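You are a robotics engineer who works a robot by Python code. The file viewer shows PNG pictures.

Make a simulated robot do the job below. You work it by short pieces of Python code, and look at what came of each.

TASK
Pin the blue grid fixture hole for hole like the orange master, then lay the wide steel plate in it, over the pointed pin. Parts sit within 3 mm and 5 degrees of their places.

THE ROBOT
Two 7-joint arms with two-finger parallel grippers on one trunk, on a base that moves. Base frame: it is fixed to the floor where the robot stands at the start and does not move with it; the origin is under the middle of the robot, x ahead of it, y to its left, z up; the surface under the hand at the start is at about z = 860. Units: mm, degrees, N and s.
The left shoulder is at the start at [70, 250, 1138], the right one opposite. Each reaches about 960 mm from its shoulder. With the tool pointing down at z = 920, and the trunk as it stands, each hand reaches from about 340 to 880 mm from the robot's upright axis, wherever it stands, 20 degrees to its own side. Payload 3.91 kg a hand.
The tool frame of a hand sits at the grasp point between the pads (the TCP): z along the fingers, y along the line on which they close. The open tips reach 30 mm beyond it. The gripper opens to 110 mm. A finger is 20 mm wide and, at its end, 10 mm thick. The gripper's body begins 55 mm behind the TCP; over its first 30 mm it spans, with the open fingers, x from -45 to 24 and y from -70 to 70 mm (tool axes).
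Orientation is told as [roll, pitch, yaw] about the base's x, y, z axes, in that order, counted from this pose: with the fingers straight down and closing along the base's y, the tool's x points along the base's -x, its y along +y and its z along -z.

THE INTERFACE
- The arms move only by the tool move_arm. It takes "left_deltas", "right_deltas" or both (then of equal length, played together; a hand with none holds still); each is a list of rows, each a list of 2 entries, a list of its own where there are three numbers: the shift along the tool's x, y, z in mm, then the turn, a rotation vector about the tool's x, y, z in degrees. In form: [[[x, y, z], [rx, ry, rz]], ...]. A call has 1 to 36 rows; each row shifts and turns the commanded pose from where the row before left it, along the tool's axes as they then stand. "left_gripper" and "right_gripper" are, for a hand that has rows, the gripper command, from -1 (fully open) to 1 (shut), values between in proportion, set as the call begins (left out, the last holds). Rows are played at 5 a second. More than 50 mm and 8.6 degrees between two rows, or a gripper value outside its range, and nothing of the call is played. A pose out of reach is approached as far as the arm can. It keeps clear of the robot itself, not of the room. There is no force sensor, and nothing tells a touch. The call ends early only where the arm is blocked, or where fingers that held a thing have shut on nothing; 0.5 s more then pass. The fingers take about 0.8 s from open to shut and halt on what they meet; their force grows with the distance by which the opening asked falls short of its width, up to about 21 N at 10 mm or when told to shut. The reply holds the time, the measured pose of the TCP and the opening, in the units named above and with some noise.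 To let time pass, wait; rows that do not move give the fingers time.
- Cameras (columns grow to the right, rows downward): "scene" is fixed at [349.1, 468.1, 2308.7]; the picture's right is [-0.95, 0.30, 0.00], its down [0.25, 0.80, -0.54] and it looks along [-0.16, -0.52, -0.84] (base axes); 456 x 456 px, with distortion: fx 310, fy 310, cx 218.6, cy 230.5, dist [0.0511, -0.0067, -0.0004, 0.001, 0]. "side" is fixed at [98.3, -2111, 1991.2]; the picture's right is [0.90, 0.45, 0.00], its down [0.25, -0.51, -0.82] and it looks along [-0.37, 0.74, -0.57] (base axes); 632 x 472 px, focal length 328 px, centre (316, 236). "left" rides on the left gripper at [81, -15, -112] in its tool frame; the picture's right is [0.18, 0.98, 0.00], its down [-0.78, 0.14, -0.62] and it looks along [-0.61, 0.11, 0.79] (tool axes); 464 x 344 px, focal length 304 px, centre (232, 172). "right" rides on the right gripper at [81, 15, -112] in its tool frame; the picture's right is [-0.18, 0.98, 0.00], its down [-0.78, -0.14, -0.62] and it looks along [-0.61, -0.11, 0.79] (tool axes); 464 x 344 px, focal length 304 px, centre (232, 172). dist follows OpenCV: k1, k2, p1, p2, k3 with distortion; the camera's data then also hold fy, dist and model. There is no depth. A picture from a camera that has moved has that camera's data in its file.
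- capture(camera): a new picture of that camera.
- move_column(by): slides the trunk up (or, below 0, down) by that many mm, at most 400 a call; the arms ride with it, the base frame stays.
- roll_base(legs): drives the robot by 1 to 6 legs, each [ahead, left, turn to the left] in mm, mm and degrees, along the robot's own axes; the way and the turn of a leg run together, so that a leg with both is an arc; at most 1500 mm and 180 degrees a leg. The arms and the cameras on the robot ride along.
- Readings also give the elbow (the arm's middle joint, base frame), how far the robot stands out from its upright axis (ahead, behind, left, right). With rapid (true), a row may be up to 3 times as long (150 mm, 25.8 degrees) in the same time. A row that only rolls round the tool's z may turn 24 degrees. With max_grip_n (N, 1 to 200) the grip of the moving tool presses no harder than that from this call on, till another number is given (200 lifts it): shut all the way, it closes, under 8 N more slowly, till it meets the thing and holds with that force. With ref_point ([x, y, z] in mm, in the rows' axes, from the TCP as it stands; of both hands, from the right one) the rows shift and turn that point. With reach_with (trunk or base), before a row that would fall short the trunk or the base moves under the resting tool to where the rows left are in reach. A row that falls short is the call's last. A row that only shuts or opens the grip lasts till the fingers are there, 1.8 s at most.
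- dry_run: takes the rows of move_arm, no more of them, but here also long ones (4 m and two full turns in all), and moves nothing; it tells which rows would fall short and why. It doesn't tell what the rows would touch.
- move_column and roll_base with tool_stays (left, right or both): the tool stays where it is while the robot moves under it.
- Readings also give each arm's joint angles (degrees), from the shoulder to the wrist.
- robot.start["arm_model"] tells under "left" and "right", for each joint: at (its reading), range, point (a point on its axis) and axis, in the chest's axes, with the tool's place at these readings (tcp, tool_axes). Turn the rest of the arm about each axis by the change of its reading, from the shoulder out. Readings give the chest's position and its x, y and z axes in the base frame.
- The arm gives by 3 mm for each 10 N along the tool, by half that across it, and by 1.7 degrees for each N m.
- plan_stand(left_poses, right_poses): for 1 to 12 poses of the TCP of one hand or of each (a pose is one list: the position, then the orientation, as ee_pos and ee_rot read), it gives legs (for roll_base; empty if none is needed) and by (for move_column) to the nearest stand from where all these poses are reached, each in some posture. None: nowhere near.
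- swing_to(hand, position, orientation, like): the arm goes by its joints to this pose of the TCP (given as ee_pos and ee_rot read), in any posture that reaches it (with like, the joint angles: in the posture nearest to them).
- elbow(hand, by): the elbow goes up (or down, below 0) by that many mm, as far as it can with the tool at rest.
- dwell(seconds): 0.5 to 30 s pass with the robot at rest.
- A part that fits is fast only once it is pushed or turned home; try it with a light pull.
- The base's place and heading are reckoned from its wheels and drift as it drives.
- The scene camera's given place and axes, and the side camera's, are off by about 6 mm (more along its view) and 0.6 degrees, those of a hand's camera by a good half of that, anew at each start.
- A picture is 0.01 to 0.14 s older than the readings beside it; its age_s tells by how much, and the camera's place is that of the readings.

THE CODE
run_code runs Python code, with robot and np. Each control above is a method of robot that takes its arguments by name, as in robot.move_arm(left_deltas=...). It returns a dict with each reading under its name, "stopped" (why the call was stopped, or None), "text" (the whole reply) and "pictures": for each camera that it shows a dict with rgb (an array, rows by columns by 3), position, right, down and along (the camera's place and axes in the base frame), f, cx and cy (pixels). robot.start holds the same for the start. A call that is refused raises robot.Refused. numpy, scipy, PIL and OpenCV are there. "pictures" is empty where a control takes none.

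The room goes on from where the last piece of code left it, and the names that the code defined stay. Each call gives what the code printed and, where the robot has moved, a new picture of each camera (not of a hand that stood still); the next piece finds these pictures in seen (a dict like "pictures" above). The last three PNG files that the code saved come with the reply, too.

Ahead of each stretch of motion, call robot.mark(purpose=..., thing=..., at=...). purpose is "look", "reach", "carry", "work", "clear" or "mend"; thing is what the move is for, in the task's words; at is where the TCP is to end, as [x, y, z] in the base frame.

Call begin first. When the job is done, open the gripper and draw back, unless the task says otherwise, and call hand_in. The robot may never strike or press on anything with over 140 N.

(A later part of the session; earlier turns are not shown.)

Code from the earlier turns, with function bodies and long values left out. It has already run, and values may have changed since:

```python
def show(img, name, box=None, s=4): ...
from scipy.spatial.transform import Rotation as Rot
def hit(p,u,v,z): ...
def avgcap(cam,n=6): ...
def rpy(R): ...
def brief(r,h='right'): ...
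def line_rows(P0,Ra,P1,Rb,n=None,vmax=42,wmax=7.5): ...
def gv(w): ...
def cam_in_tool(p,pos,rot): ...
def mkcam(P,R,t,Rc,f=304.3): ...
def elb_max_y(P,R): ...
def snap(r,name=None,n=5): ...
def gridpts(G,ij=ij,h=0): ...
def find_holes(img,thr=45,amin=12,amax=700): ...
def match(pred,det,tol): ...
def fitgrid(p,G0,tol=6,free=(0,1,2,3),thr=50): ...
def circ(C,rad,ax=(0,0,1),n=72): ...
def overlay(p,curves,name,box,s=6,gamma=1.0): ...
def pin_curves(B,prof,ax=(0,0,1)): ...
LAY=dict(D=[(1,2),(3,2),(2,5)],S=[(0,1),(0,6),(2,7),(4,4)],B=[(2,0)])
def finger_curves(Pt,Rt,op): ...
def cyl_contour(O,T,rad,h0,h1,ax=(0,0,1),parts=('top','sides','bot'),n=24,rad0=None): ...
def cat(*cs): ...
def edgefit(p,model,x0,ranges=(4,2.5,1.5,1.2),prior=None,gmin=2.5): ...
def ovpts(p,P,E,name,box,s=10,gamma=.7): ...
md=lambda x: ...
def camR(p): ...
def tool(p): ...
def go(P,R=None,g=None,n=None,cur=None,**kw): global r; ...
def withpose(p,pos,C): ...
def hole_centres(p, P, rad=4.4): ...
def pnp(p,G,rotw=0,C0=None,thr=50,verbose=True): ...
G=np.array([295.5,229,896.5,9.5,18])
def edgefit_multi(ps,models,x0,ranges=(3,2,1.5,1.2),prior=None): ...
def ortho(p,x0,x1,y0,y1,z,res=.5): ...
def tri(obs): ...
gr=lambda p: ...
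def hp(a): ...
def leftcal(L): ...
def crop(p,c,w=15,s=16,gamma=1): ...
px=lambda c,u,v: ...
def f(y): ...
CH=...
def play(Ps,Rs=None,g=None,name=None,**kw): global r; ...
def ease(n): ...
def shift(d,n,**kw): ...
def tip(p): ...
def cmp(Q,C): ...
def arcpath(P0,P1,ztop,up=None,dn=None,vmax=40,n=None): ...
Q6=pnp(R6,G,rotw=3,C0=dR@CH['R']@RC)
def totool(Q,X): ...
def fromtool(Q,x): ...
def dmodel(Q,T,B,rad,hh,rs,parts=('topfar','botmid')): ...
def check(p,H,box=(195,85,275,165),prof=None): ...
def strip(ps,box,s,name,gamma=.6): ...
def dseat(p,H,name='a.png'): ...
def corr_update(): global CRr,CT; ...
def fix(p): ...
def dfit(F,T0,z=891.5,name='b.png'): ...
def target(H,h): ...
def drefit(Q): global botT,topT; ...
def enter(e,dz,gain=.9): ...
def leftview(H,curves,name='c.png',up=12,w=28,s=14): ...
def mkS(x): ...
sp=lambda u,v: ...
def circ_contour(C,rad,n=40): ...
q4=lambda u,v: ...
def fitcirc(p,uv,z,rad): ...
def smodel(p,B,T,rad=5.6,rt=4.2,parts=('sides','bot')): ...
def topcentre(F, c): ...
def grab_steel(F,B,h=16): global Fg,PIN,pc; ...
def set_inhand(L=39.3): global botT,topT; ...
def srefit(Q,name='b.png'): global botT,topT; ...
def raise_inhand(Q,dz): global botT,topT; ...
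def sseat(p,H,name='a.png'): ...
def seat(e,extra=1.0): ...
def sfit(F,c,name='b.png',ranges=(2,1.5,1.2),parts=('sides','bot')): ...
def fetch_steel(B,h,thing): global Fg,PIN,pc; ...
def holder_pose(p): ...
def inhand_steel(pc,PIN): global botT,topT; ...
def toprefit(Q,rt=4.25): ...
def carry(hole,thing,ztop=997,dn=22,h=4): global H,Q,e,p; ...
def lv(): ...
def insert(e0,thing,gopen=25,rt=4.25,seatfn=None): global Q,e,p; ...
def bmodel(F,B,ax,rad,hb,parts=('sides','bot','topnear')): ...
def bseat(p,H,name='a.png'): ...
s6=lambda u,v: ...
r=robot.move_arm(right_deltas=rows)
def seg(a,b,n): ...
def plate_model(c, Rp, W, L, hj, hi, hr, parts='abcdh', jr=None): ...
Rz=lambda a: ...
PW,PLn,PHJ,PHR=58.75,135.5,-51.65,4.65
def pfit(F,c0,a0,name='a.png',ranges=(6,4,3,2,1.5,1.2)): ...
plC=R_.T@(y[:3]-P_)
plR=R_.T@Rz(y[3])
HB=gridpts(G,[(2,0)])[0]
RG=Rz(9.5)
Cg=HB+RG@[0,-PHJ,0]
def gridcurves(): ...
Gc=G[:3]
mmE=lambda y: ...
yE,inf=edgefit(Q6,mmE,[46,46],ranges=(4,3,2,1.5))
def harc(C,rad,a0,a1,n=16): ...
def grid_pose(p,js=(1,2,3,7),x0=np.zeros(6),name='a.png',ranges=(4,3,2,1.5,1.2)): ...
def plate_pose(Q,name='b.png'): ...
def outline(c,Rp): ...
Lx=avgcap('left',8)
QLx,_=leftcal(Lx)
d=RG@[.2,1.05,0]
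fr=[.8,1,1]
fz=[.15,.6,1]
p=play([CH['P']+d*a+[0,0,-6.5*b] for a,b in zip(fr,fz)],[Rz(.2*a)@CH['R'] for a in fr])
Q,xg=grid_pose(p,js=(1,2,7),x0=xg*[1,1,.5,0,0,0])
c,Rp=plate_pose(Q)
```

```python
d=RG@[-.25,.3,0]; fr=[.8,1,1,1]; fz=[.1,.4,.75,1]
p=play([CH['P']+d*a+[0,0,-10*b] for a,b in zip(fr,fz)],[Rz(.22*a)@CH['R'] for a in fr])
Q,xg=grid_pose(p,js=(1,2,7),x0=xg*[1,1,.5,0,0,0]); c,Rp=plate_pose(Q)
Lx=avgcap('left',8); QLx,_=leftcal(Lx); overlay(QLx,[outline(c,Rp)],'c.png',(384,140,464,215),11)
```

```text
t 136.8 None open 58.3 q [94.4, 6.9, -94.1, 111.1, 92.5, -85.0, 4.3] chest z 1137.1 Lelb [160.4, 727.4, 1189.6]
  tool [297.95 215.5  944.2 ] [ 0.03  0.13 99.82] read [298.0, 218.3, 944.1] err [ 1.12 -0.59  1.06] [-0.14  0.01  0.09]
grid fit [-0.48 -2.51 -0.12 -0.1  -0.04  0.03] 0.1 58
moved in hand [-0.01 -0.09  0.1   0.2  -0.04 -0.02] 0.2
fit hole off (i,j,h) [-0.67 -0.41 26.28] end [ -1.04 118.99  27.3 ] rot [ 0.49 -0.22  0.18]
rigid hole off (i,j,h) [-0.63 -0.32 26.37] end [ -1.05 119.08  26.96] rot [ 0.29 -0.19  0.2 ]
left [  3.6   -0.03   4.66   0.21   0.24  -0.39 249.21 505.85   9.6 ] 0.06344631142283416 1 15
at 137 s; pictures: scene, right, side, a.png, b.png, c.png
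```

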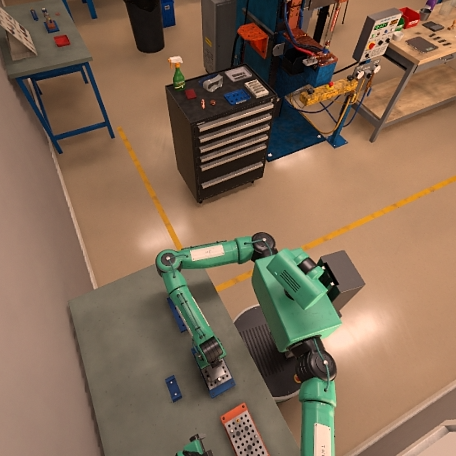

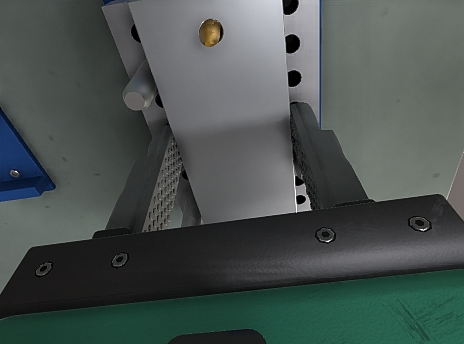

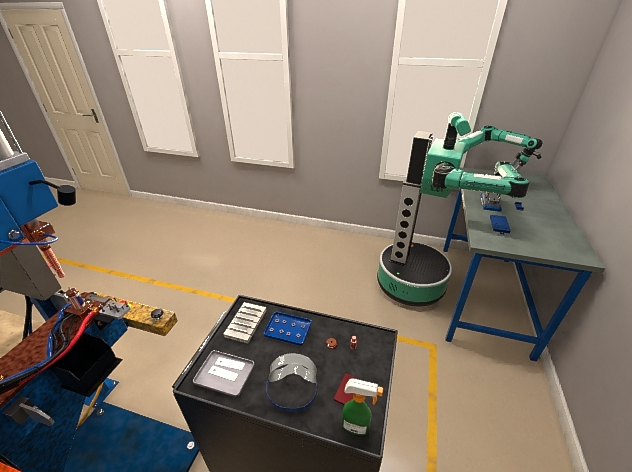

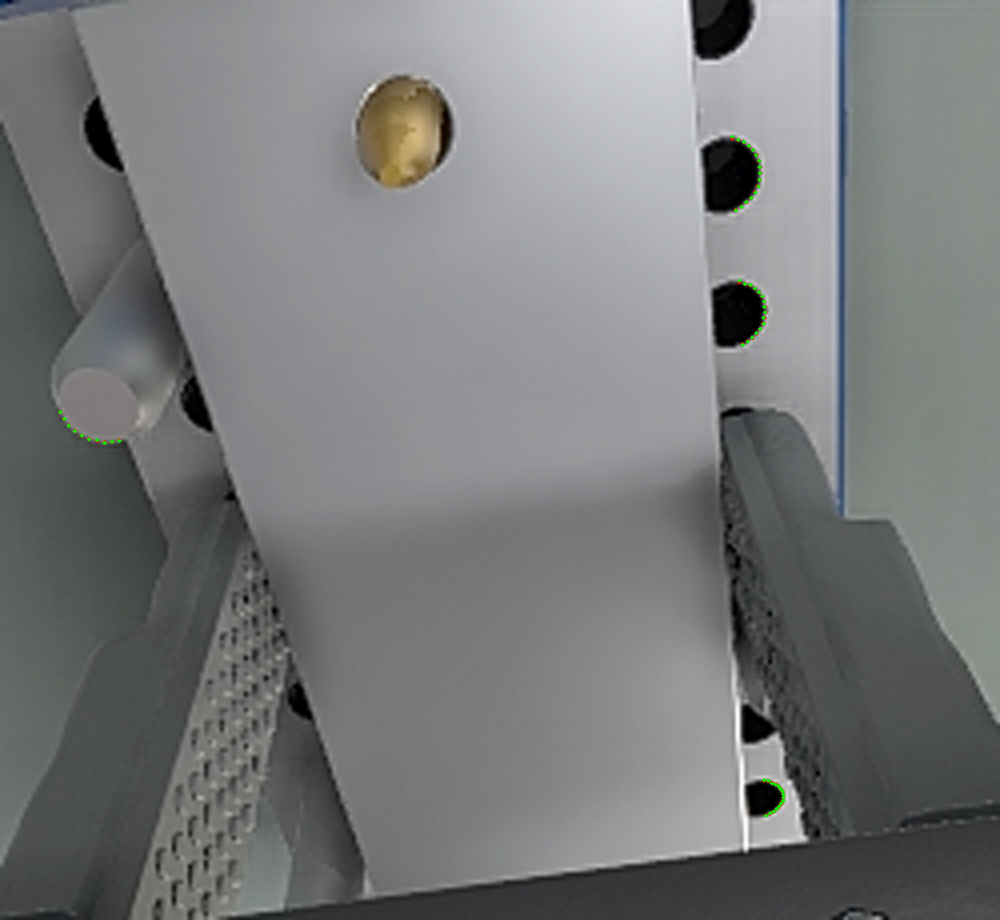

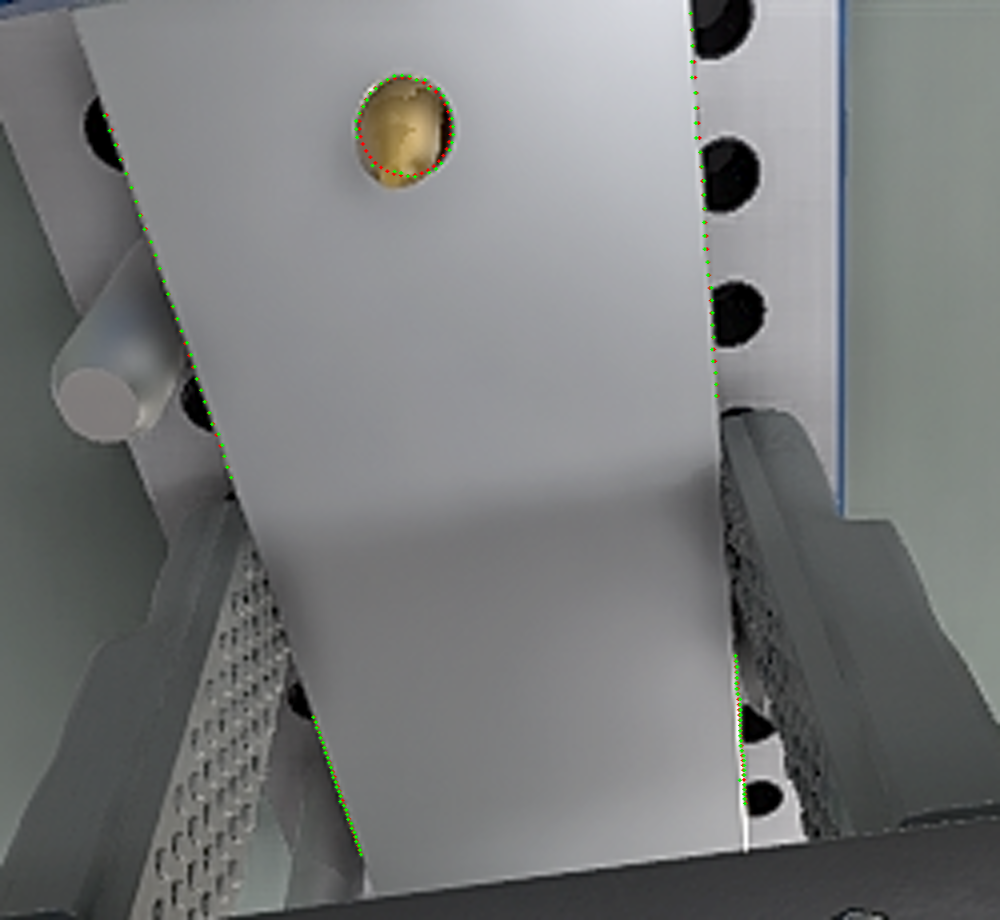

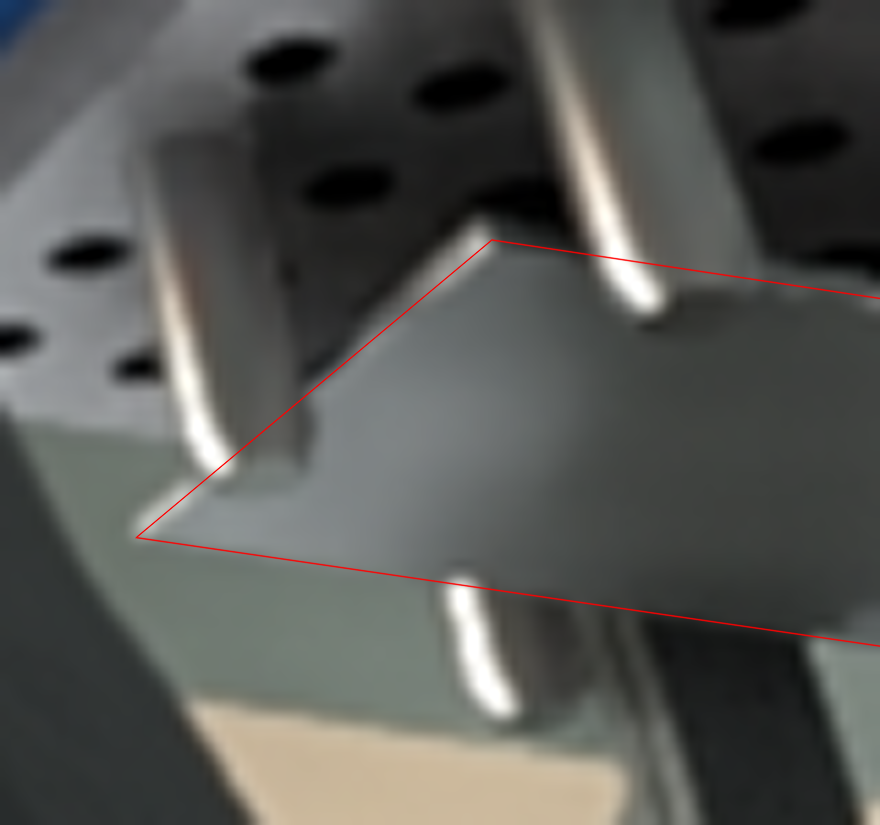

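```python
d=RG@[.45,.1,0]; fr=[.8,1,1,1]; fz=[.15,.5,.85,1]
p=play([CH['P']+d*a+[0,0,-7.8*b] for a,b in zip(fr,fz)])
Q,xg=grid_pose(p,js=(1,2,7),x0=xg*[1,.8,.5,0,0,0]); c,Rp=plate_pose(Q)
Lx=avgcap('left',8); QLx,_=leftcal(Lx); overlay(QLx,[outline(c,Rp)],'c.png',(384,140,464,215),11)
```

```text
t 137.8 None open 58.3 q [93.8, 6.8, -94.6, 110.8, 91.8, -84.7, 4.1] chest z 1137.2 Lelb [160.4, 727.4, 1189.6]
  tool [299.7  217.48 938.03] [ 0.1   0.03 99.81] read [298.6, 218.2, 936.3] err [2.44 1.21 2.68] [-0.05  0.09  0.08]
grid fit [-0.27 -1.21  0.71 -0.09 -0.01  0.06] 0.06 54
moved in hand [ 0.03 -0.06  0.05  0.49  0.01  0.09] 0.19
fit hole off (i,j,h) [ 1.02  0.08 18.9 ] end [  0.48 119.46  20.71] rot [ 0.87 -0.13  0.26]
rigid hole off (i,j,h) [ 0.92  0.14 19.29] end [  0.58 119.54  20.08] rot [ 0.38 -0.15  0.17]
left [  1.43   2.81   4.03   0.13   0.38   0.28 246.83 505.31  10.18] 0.06286802719444708 1 15
at 138 s; pictures: scene, right, side, a.png, b.png, c.png
```

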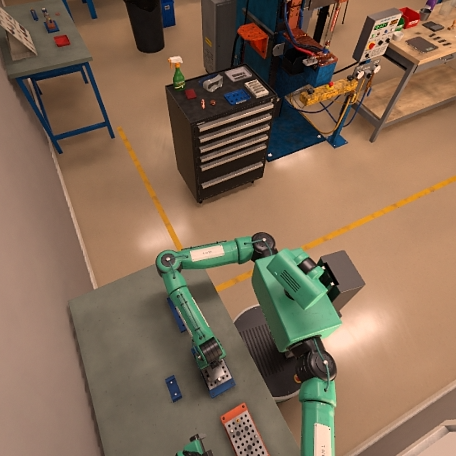

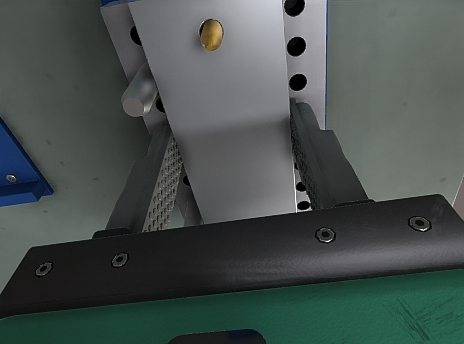

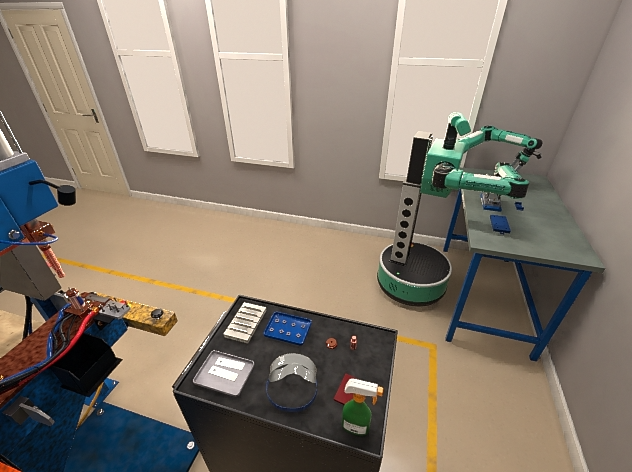

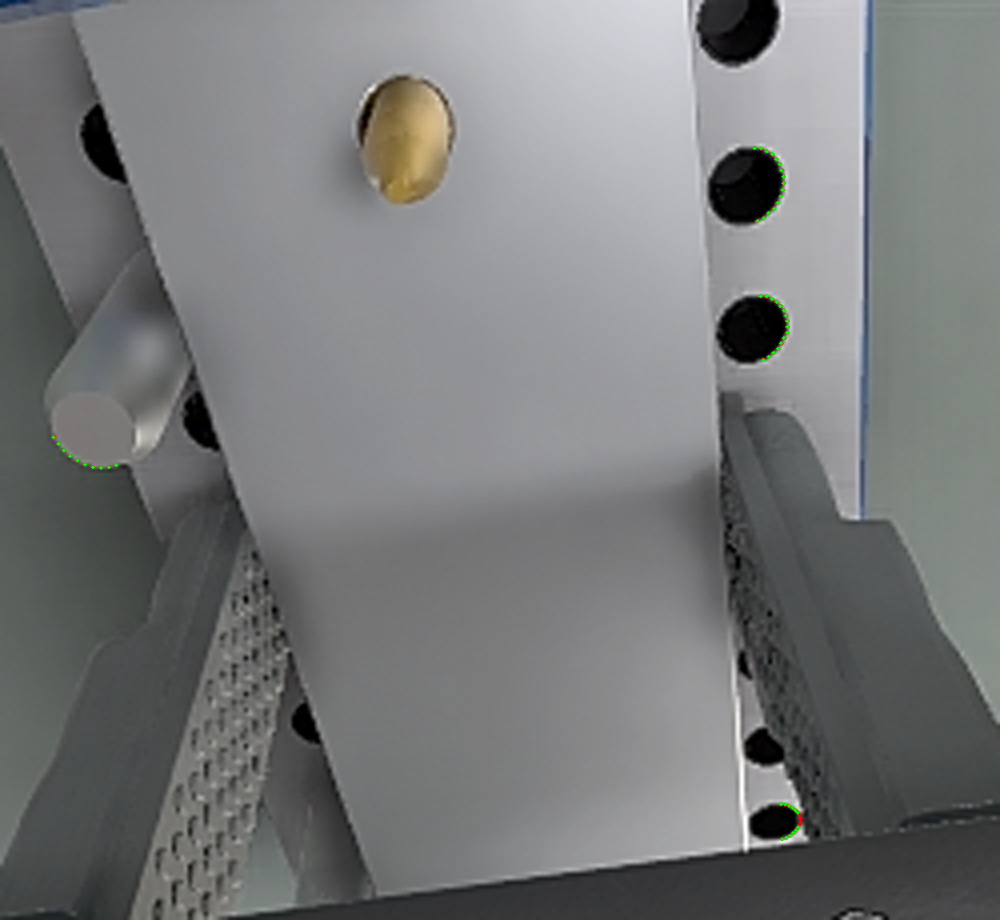

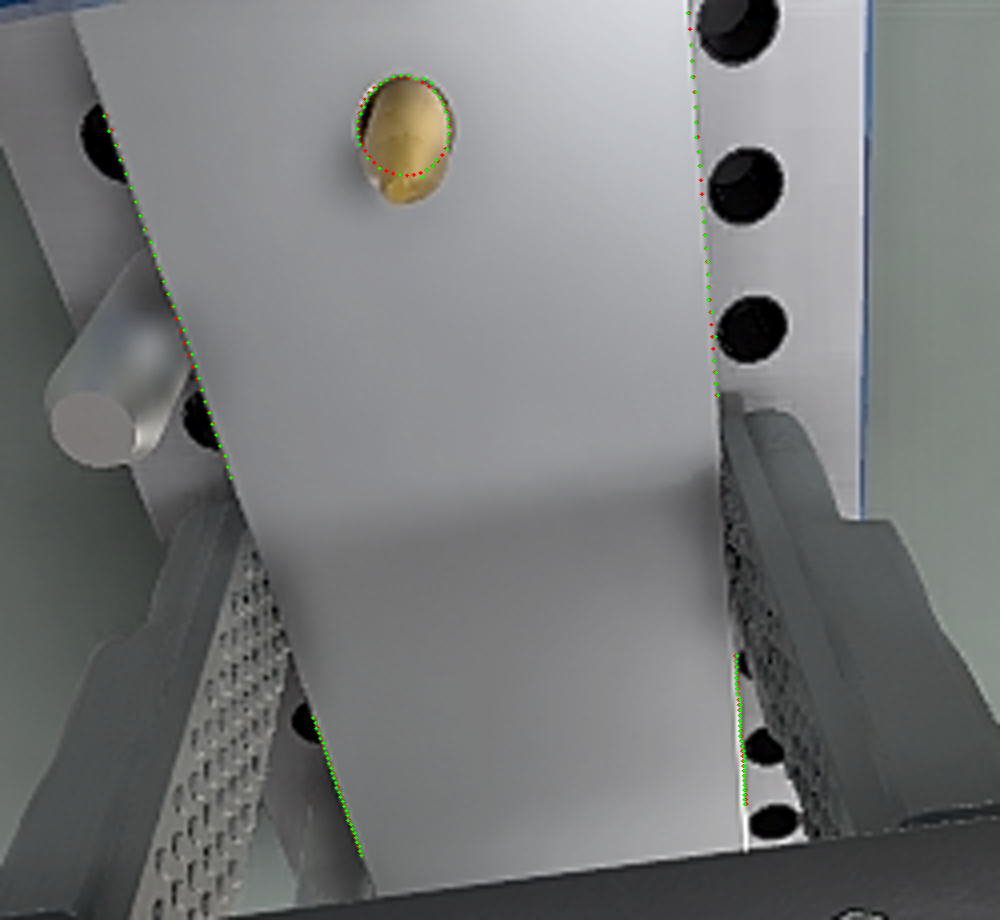

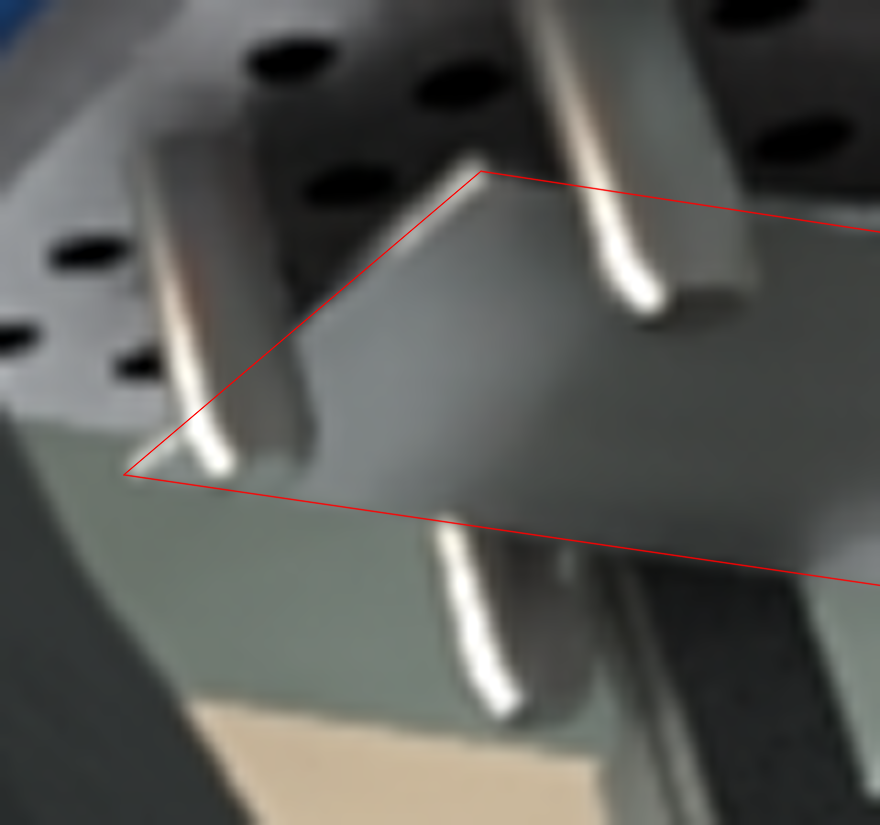

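```python
Pend=CH['P']+[0,0,105]+RG@[0,-45,0]
robot.mark(purpose='clear',thing='wide steel plate in the blue grid fixture',at=Pend.tolist())
p=play([CH['P']+RG@[-.4,0,0]]*2,g=gv(76)); assert r['right_opening']>72
n=8; s_=ease(n); hz=np.clip((s_-.45)/.55,0,1)**1.5
p=play([CH['P']+[0,0,105*a]+RG@[0,-45*b,0] for a,b in zip(s_,hz)])
show(p['rgb'],'a.png',(130,0,340,210),5)
Lx=avgcap('left',8); show(Lx['rgb'],'b.png',(364,100,464,240),7)
S3=avgcap('scene',6); show(S3['rgb'],'c.png',(100,270,290,456),5)
```

```text
t 138.6 None open 76.0 q [93.8, 6.7, -94.7, 110.8, 91.8, -84.7, 4.1] chest z 1137.1 Lelb [160.4, 727.4, 1189.6]
  tool [299.26 217.61 937.03] [ 0.22  0.15 99.64] read [297.4, 217.6, 936.5] err [2.39 1.4  1.68] [-0.19  0.19 -0.09]
t 140.5 None open 76.0 q [101.2, 13.6, -85.8, 113.6, 102.5, -91.7, 0.9] chest z 1139.5 Lelb [157.5, 725.5, 1194.4]
  tool [ 305.37  174.25 1041.56] [ 0.13  0.15 99.75] read [304.6, 175.5, 1041.8] err [1.08 2.43 1.21] [-0.17  0.1   0.02]
at 141 s; pictures: scene, right, side, a.png, b.png, c.png
```

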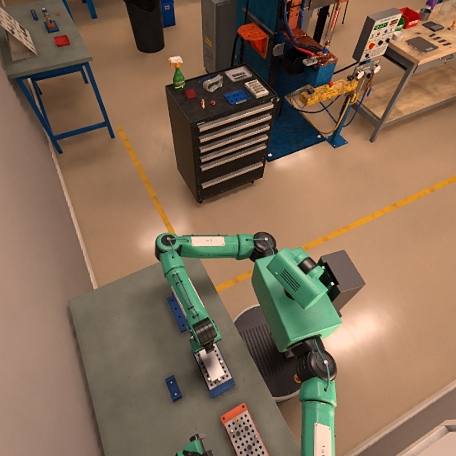

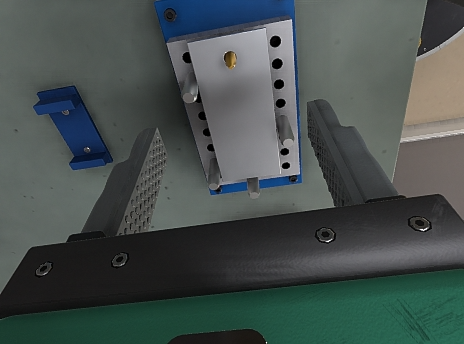

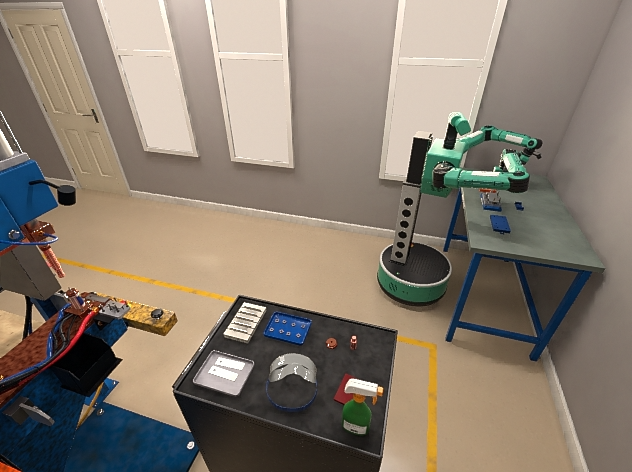

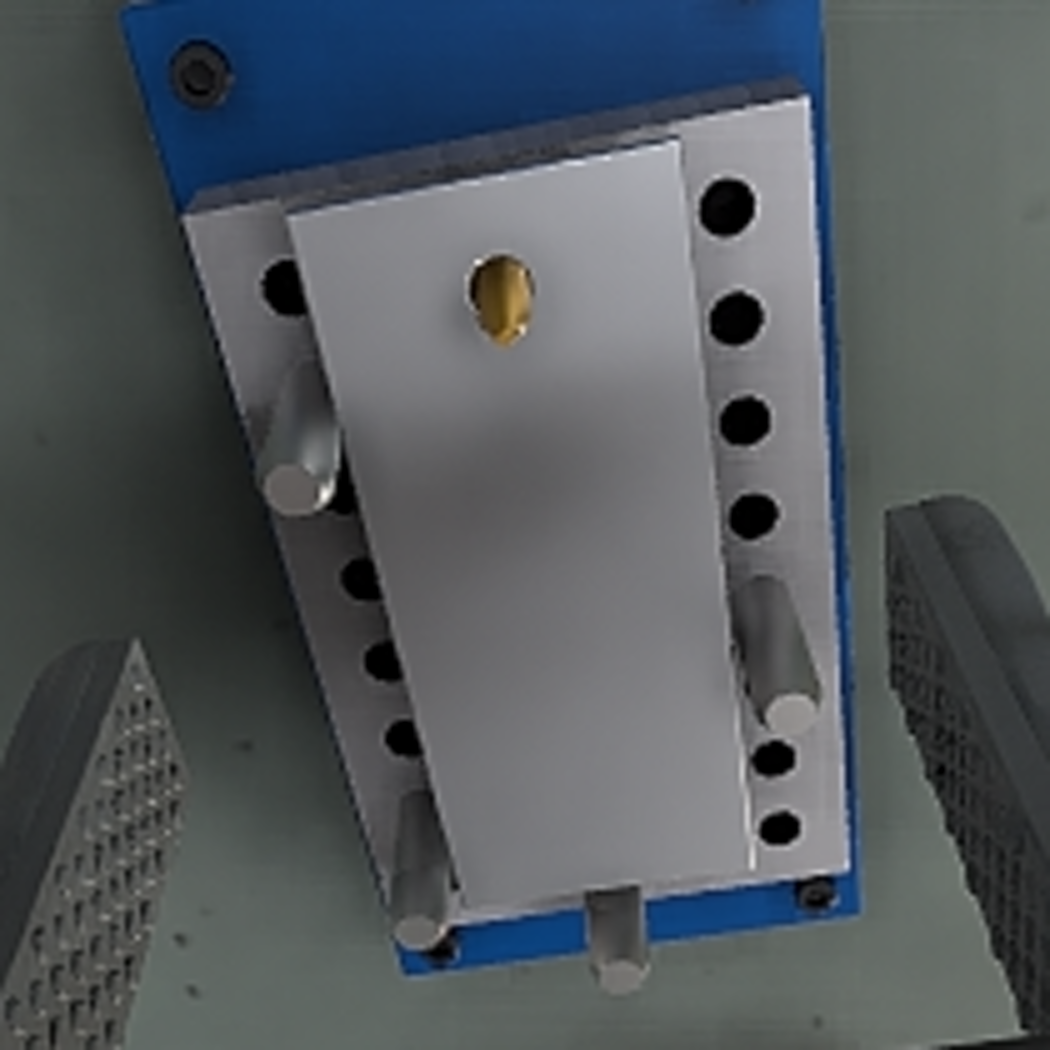

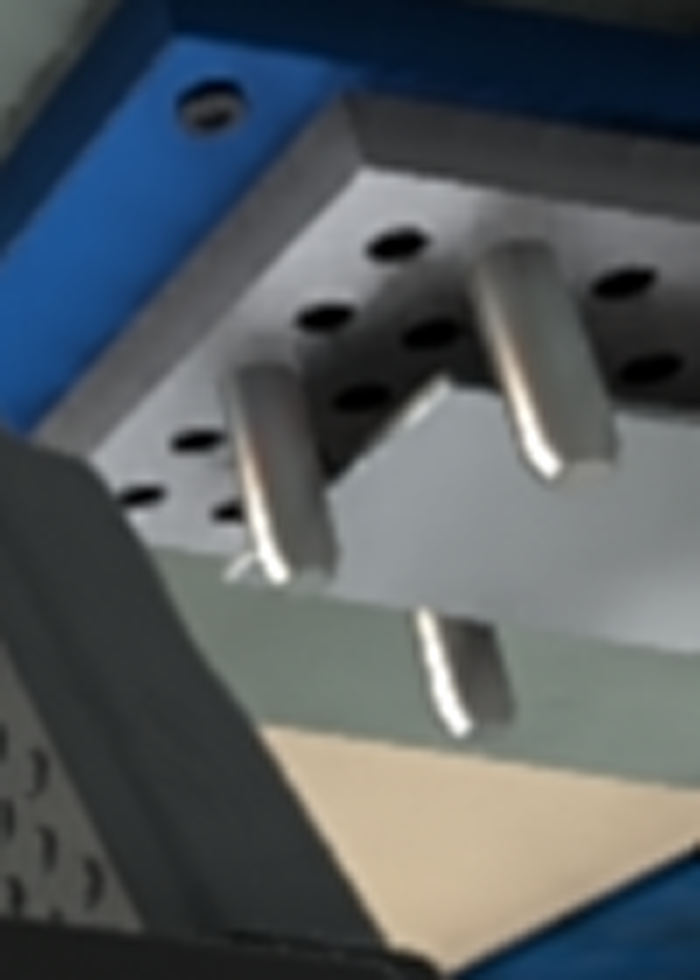

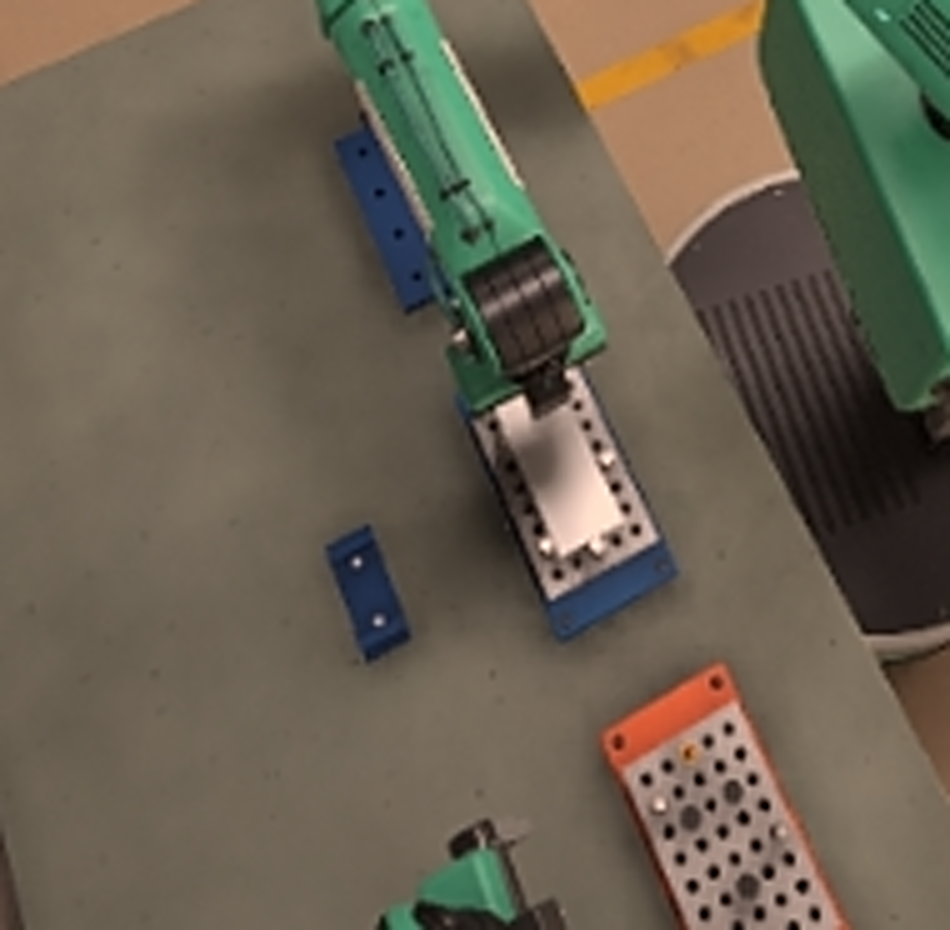

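```python
Q,xg=grid_pose(p,js=(0,1,2,3,6,7),x0=np.array([-.5,-1.5,0,0,0,0]))
mk=lambda y:(Cg+[0,0,20]+y[:3],RG@Rot.from_rotvec(y[3:],degrees=True).as_matrix())
mm=lambda y:plate_model(*mk(y),PW,PLn,PHJ,0,PHR,'abcd')
y,inf=edgefit(Q,mm,np.zeros(6),ranges=(3,2,1.5,1.2)); print('plate off its place (mm, deg)',y,inf['mad'])
for h in LAY['S']:
    T=gridpts(G,[h],38.8)[0]; yy,inf=edgefit(Q,lambda y:circ_contour(T+[y[0],y[1],0],4.25),[0,0],ranges=(3,2,1.5,1.2)); print(h,'top off',yy)
overlay(Q,[outline(Cg+[0,0,20],RG)]+gridcurves()[40:],'a.png',(130,0,340,210),5)
```

```text
grid fit [-1.19 -1.81  1.   -0.2  -0.   -0.04] 0.1 106
plate off its place (mm, deg) [ 0.61  0.35 -0.8   0.38 -0.04  0.24] 0.12550592409905947
(0, 1) top off [-0.07  0.08]
(0, 6) top off [-0.1   0.26]
(2, 7) top off [-0.26  0.18]
(4, 4) top off [ 0.01 -0.14]
at 141 s; pictures: a.png
```

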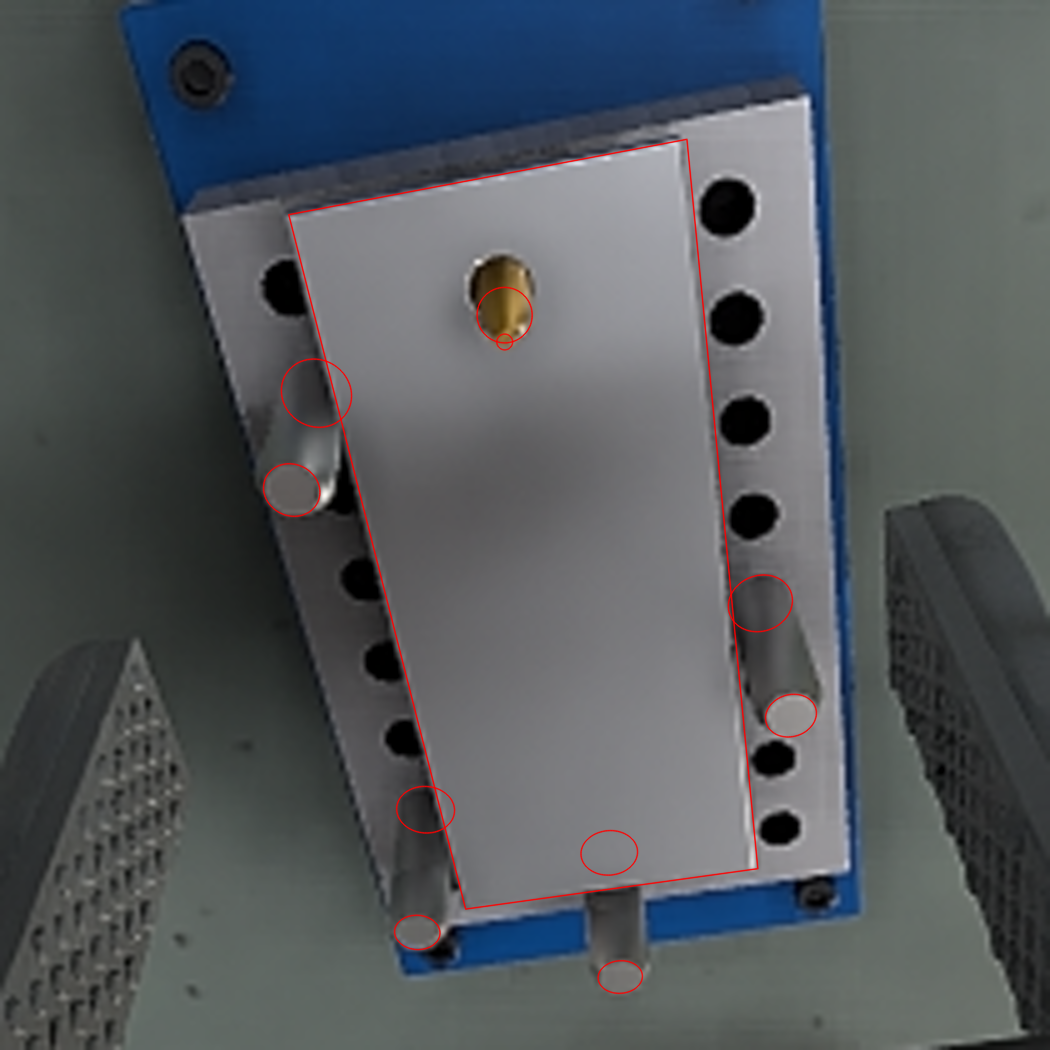

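Request:
hand_in()

```text
Handed in.
```

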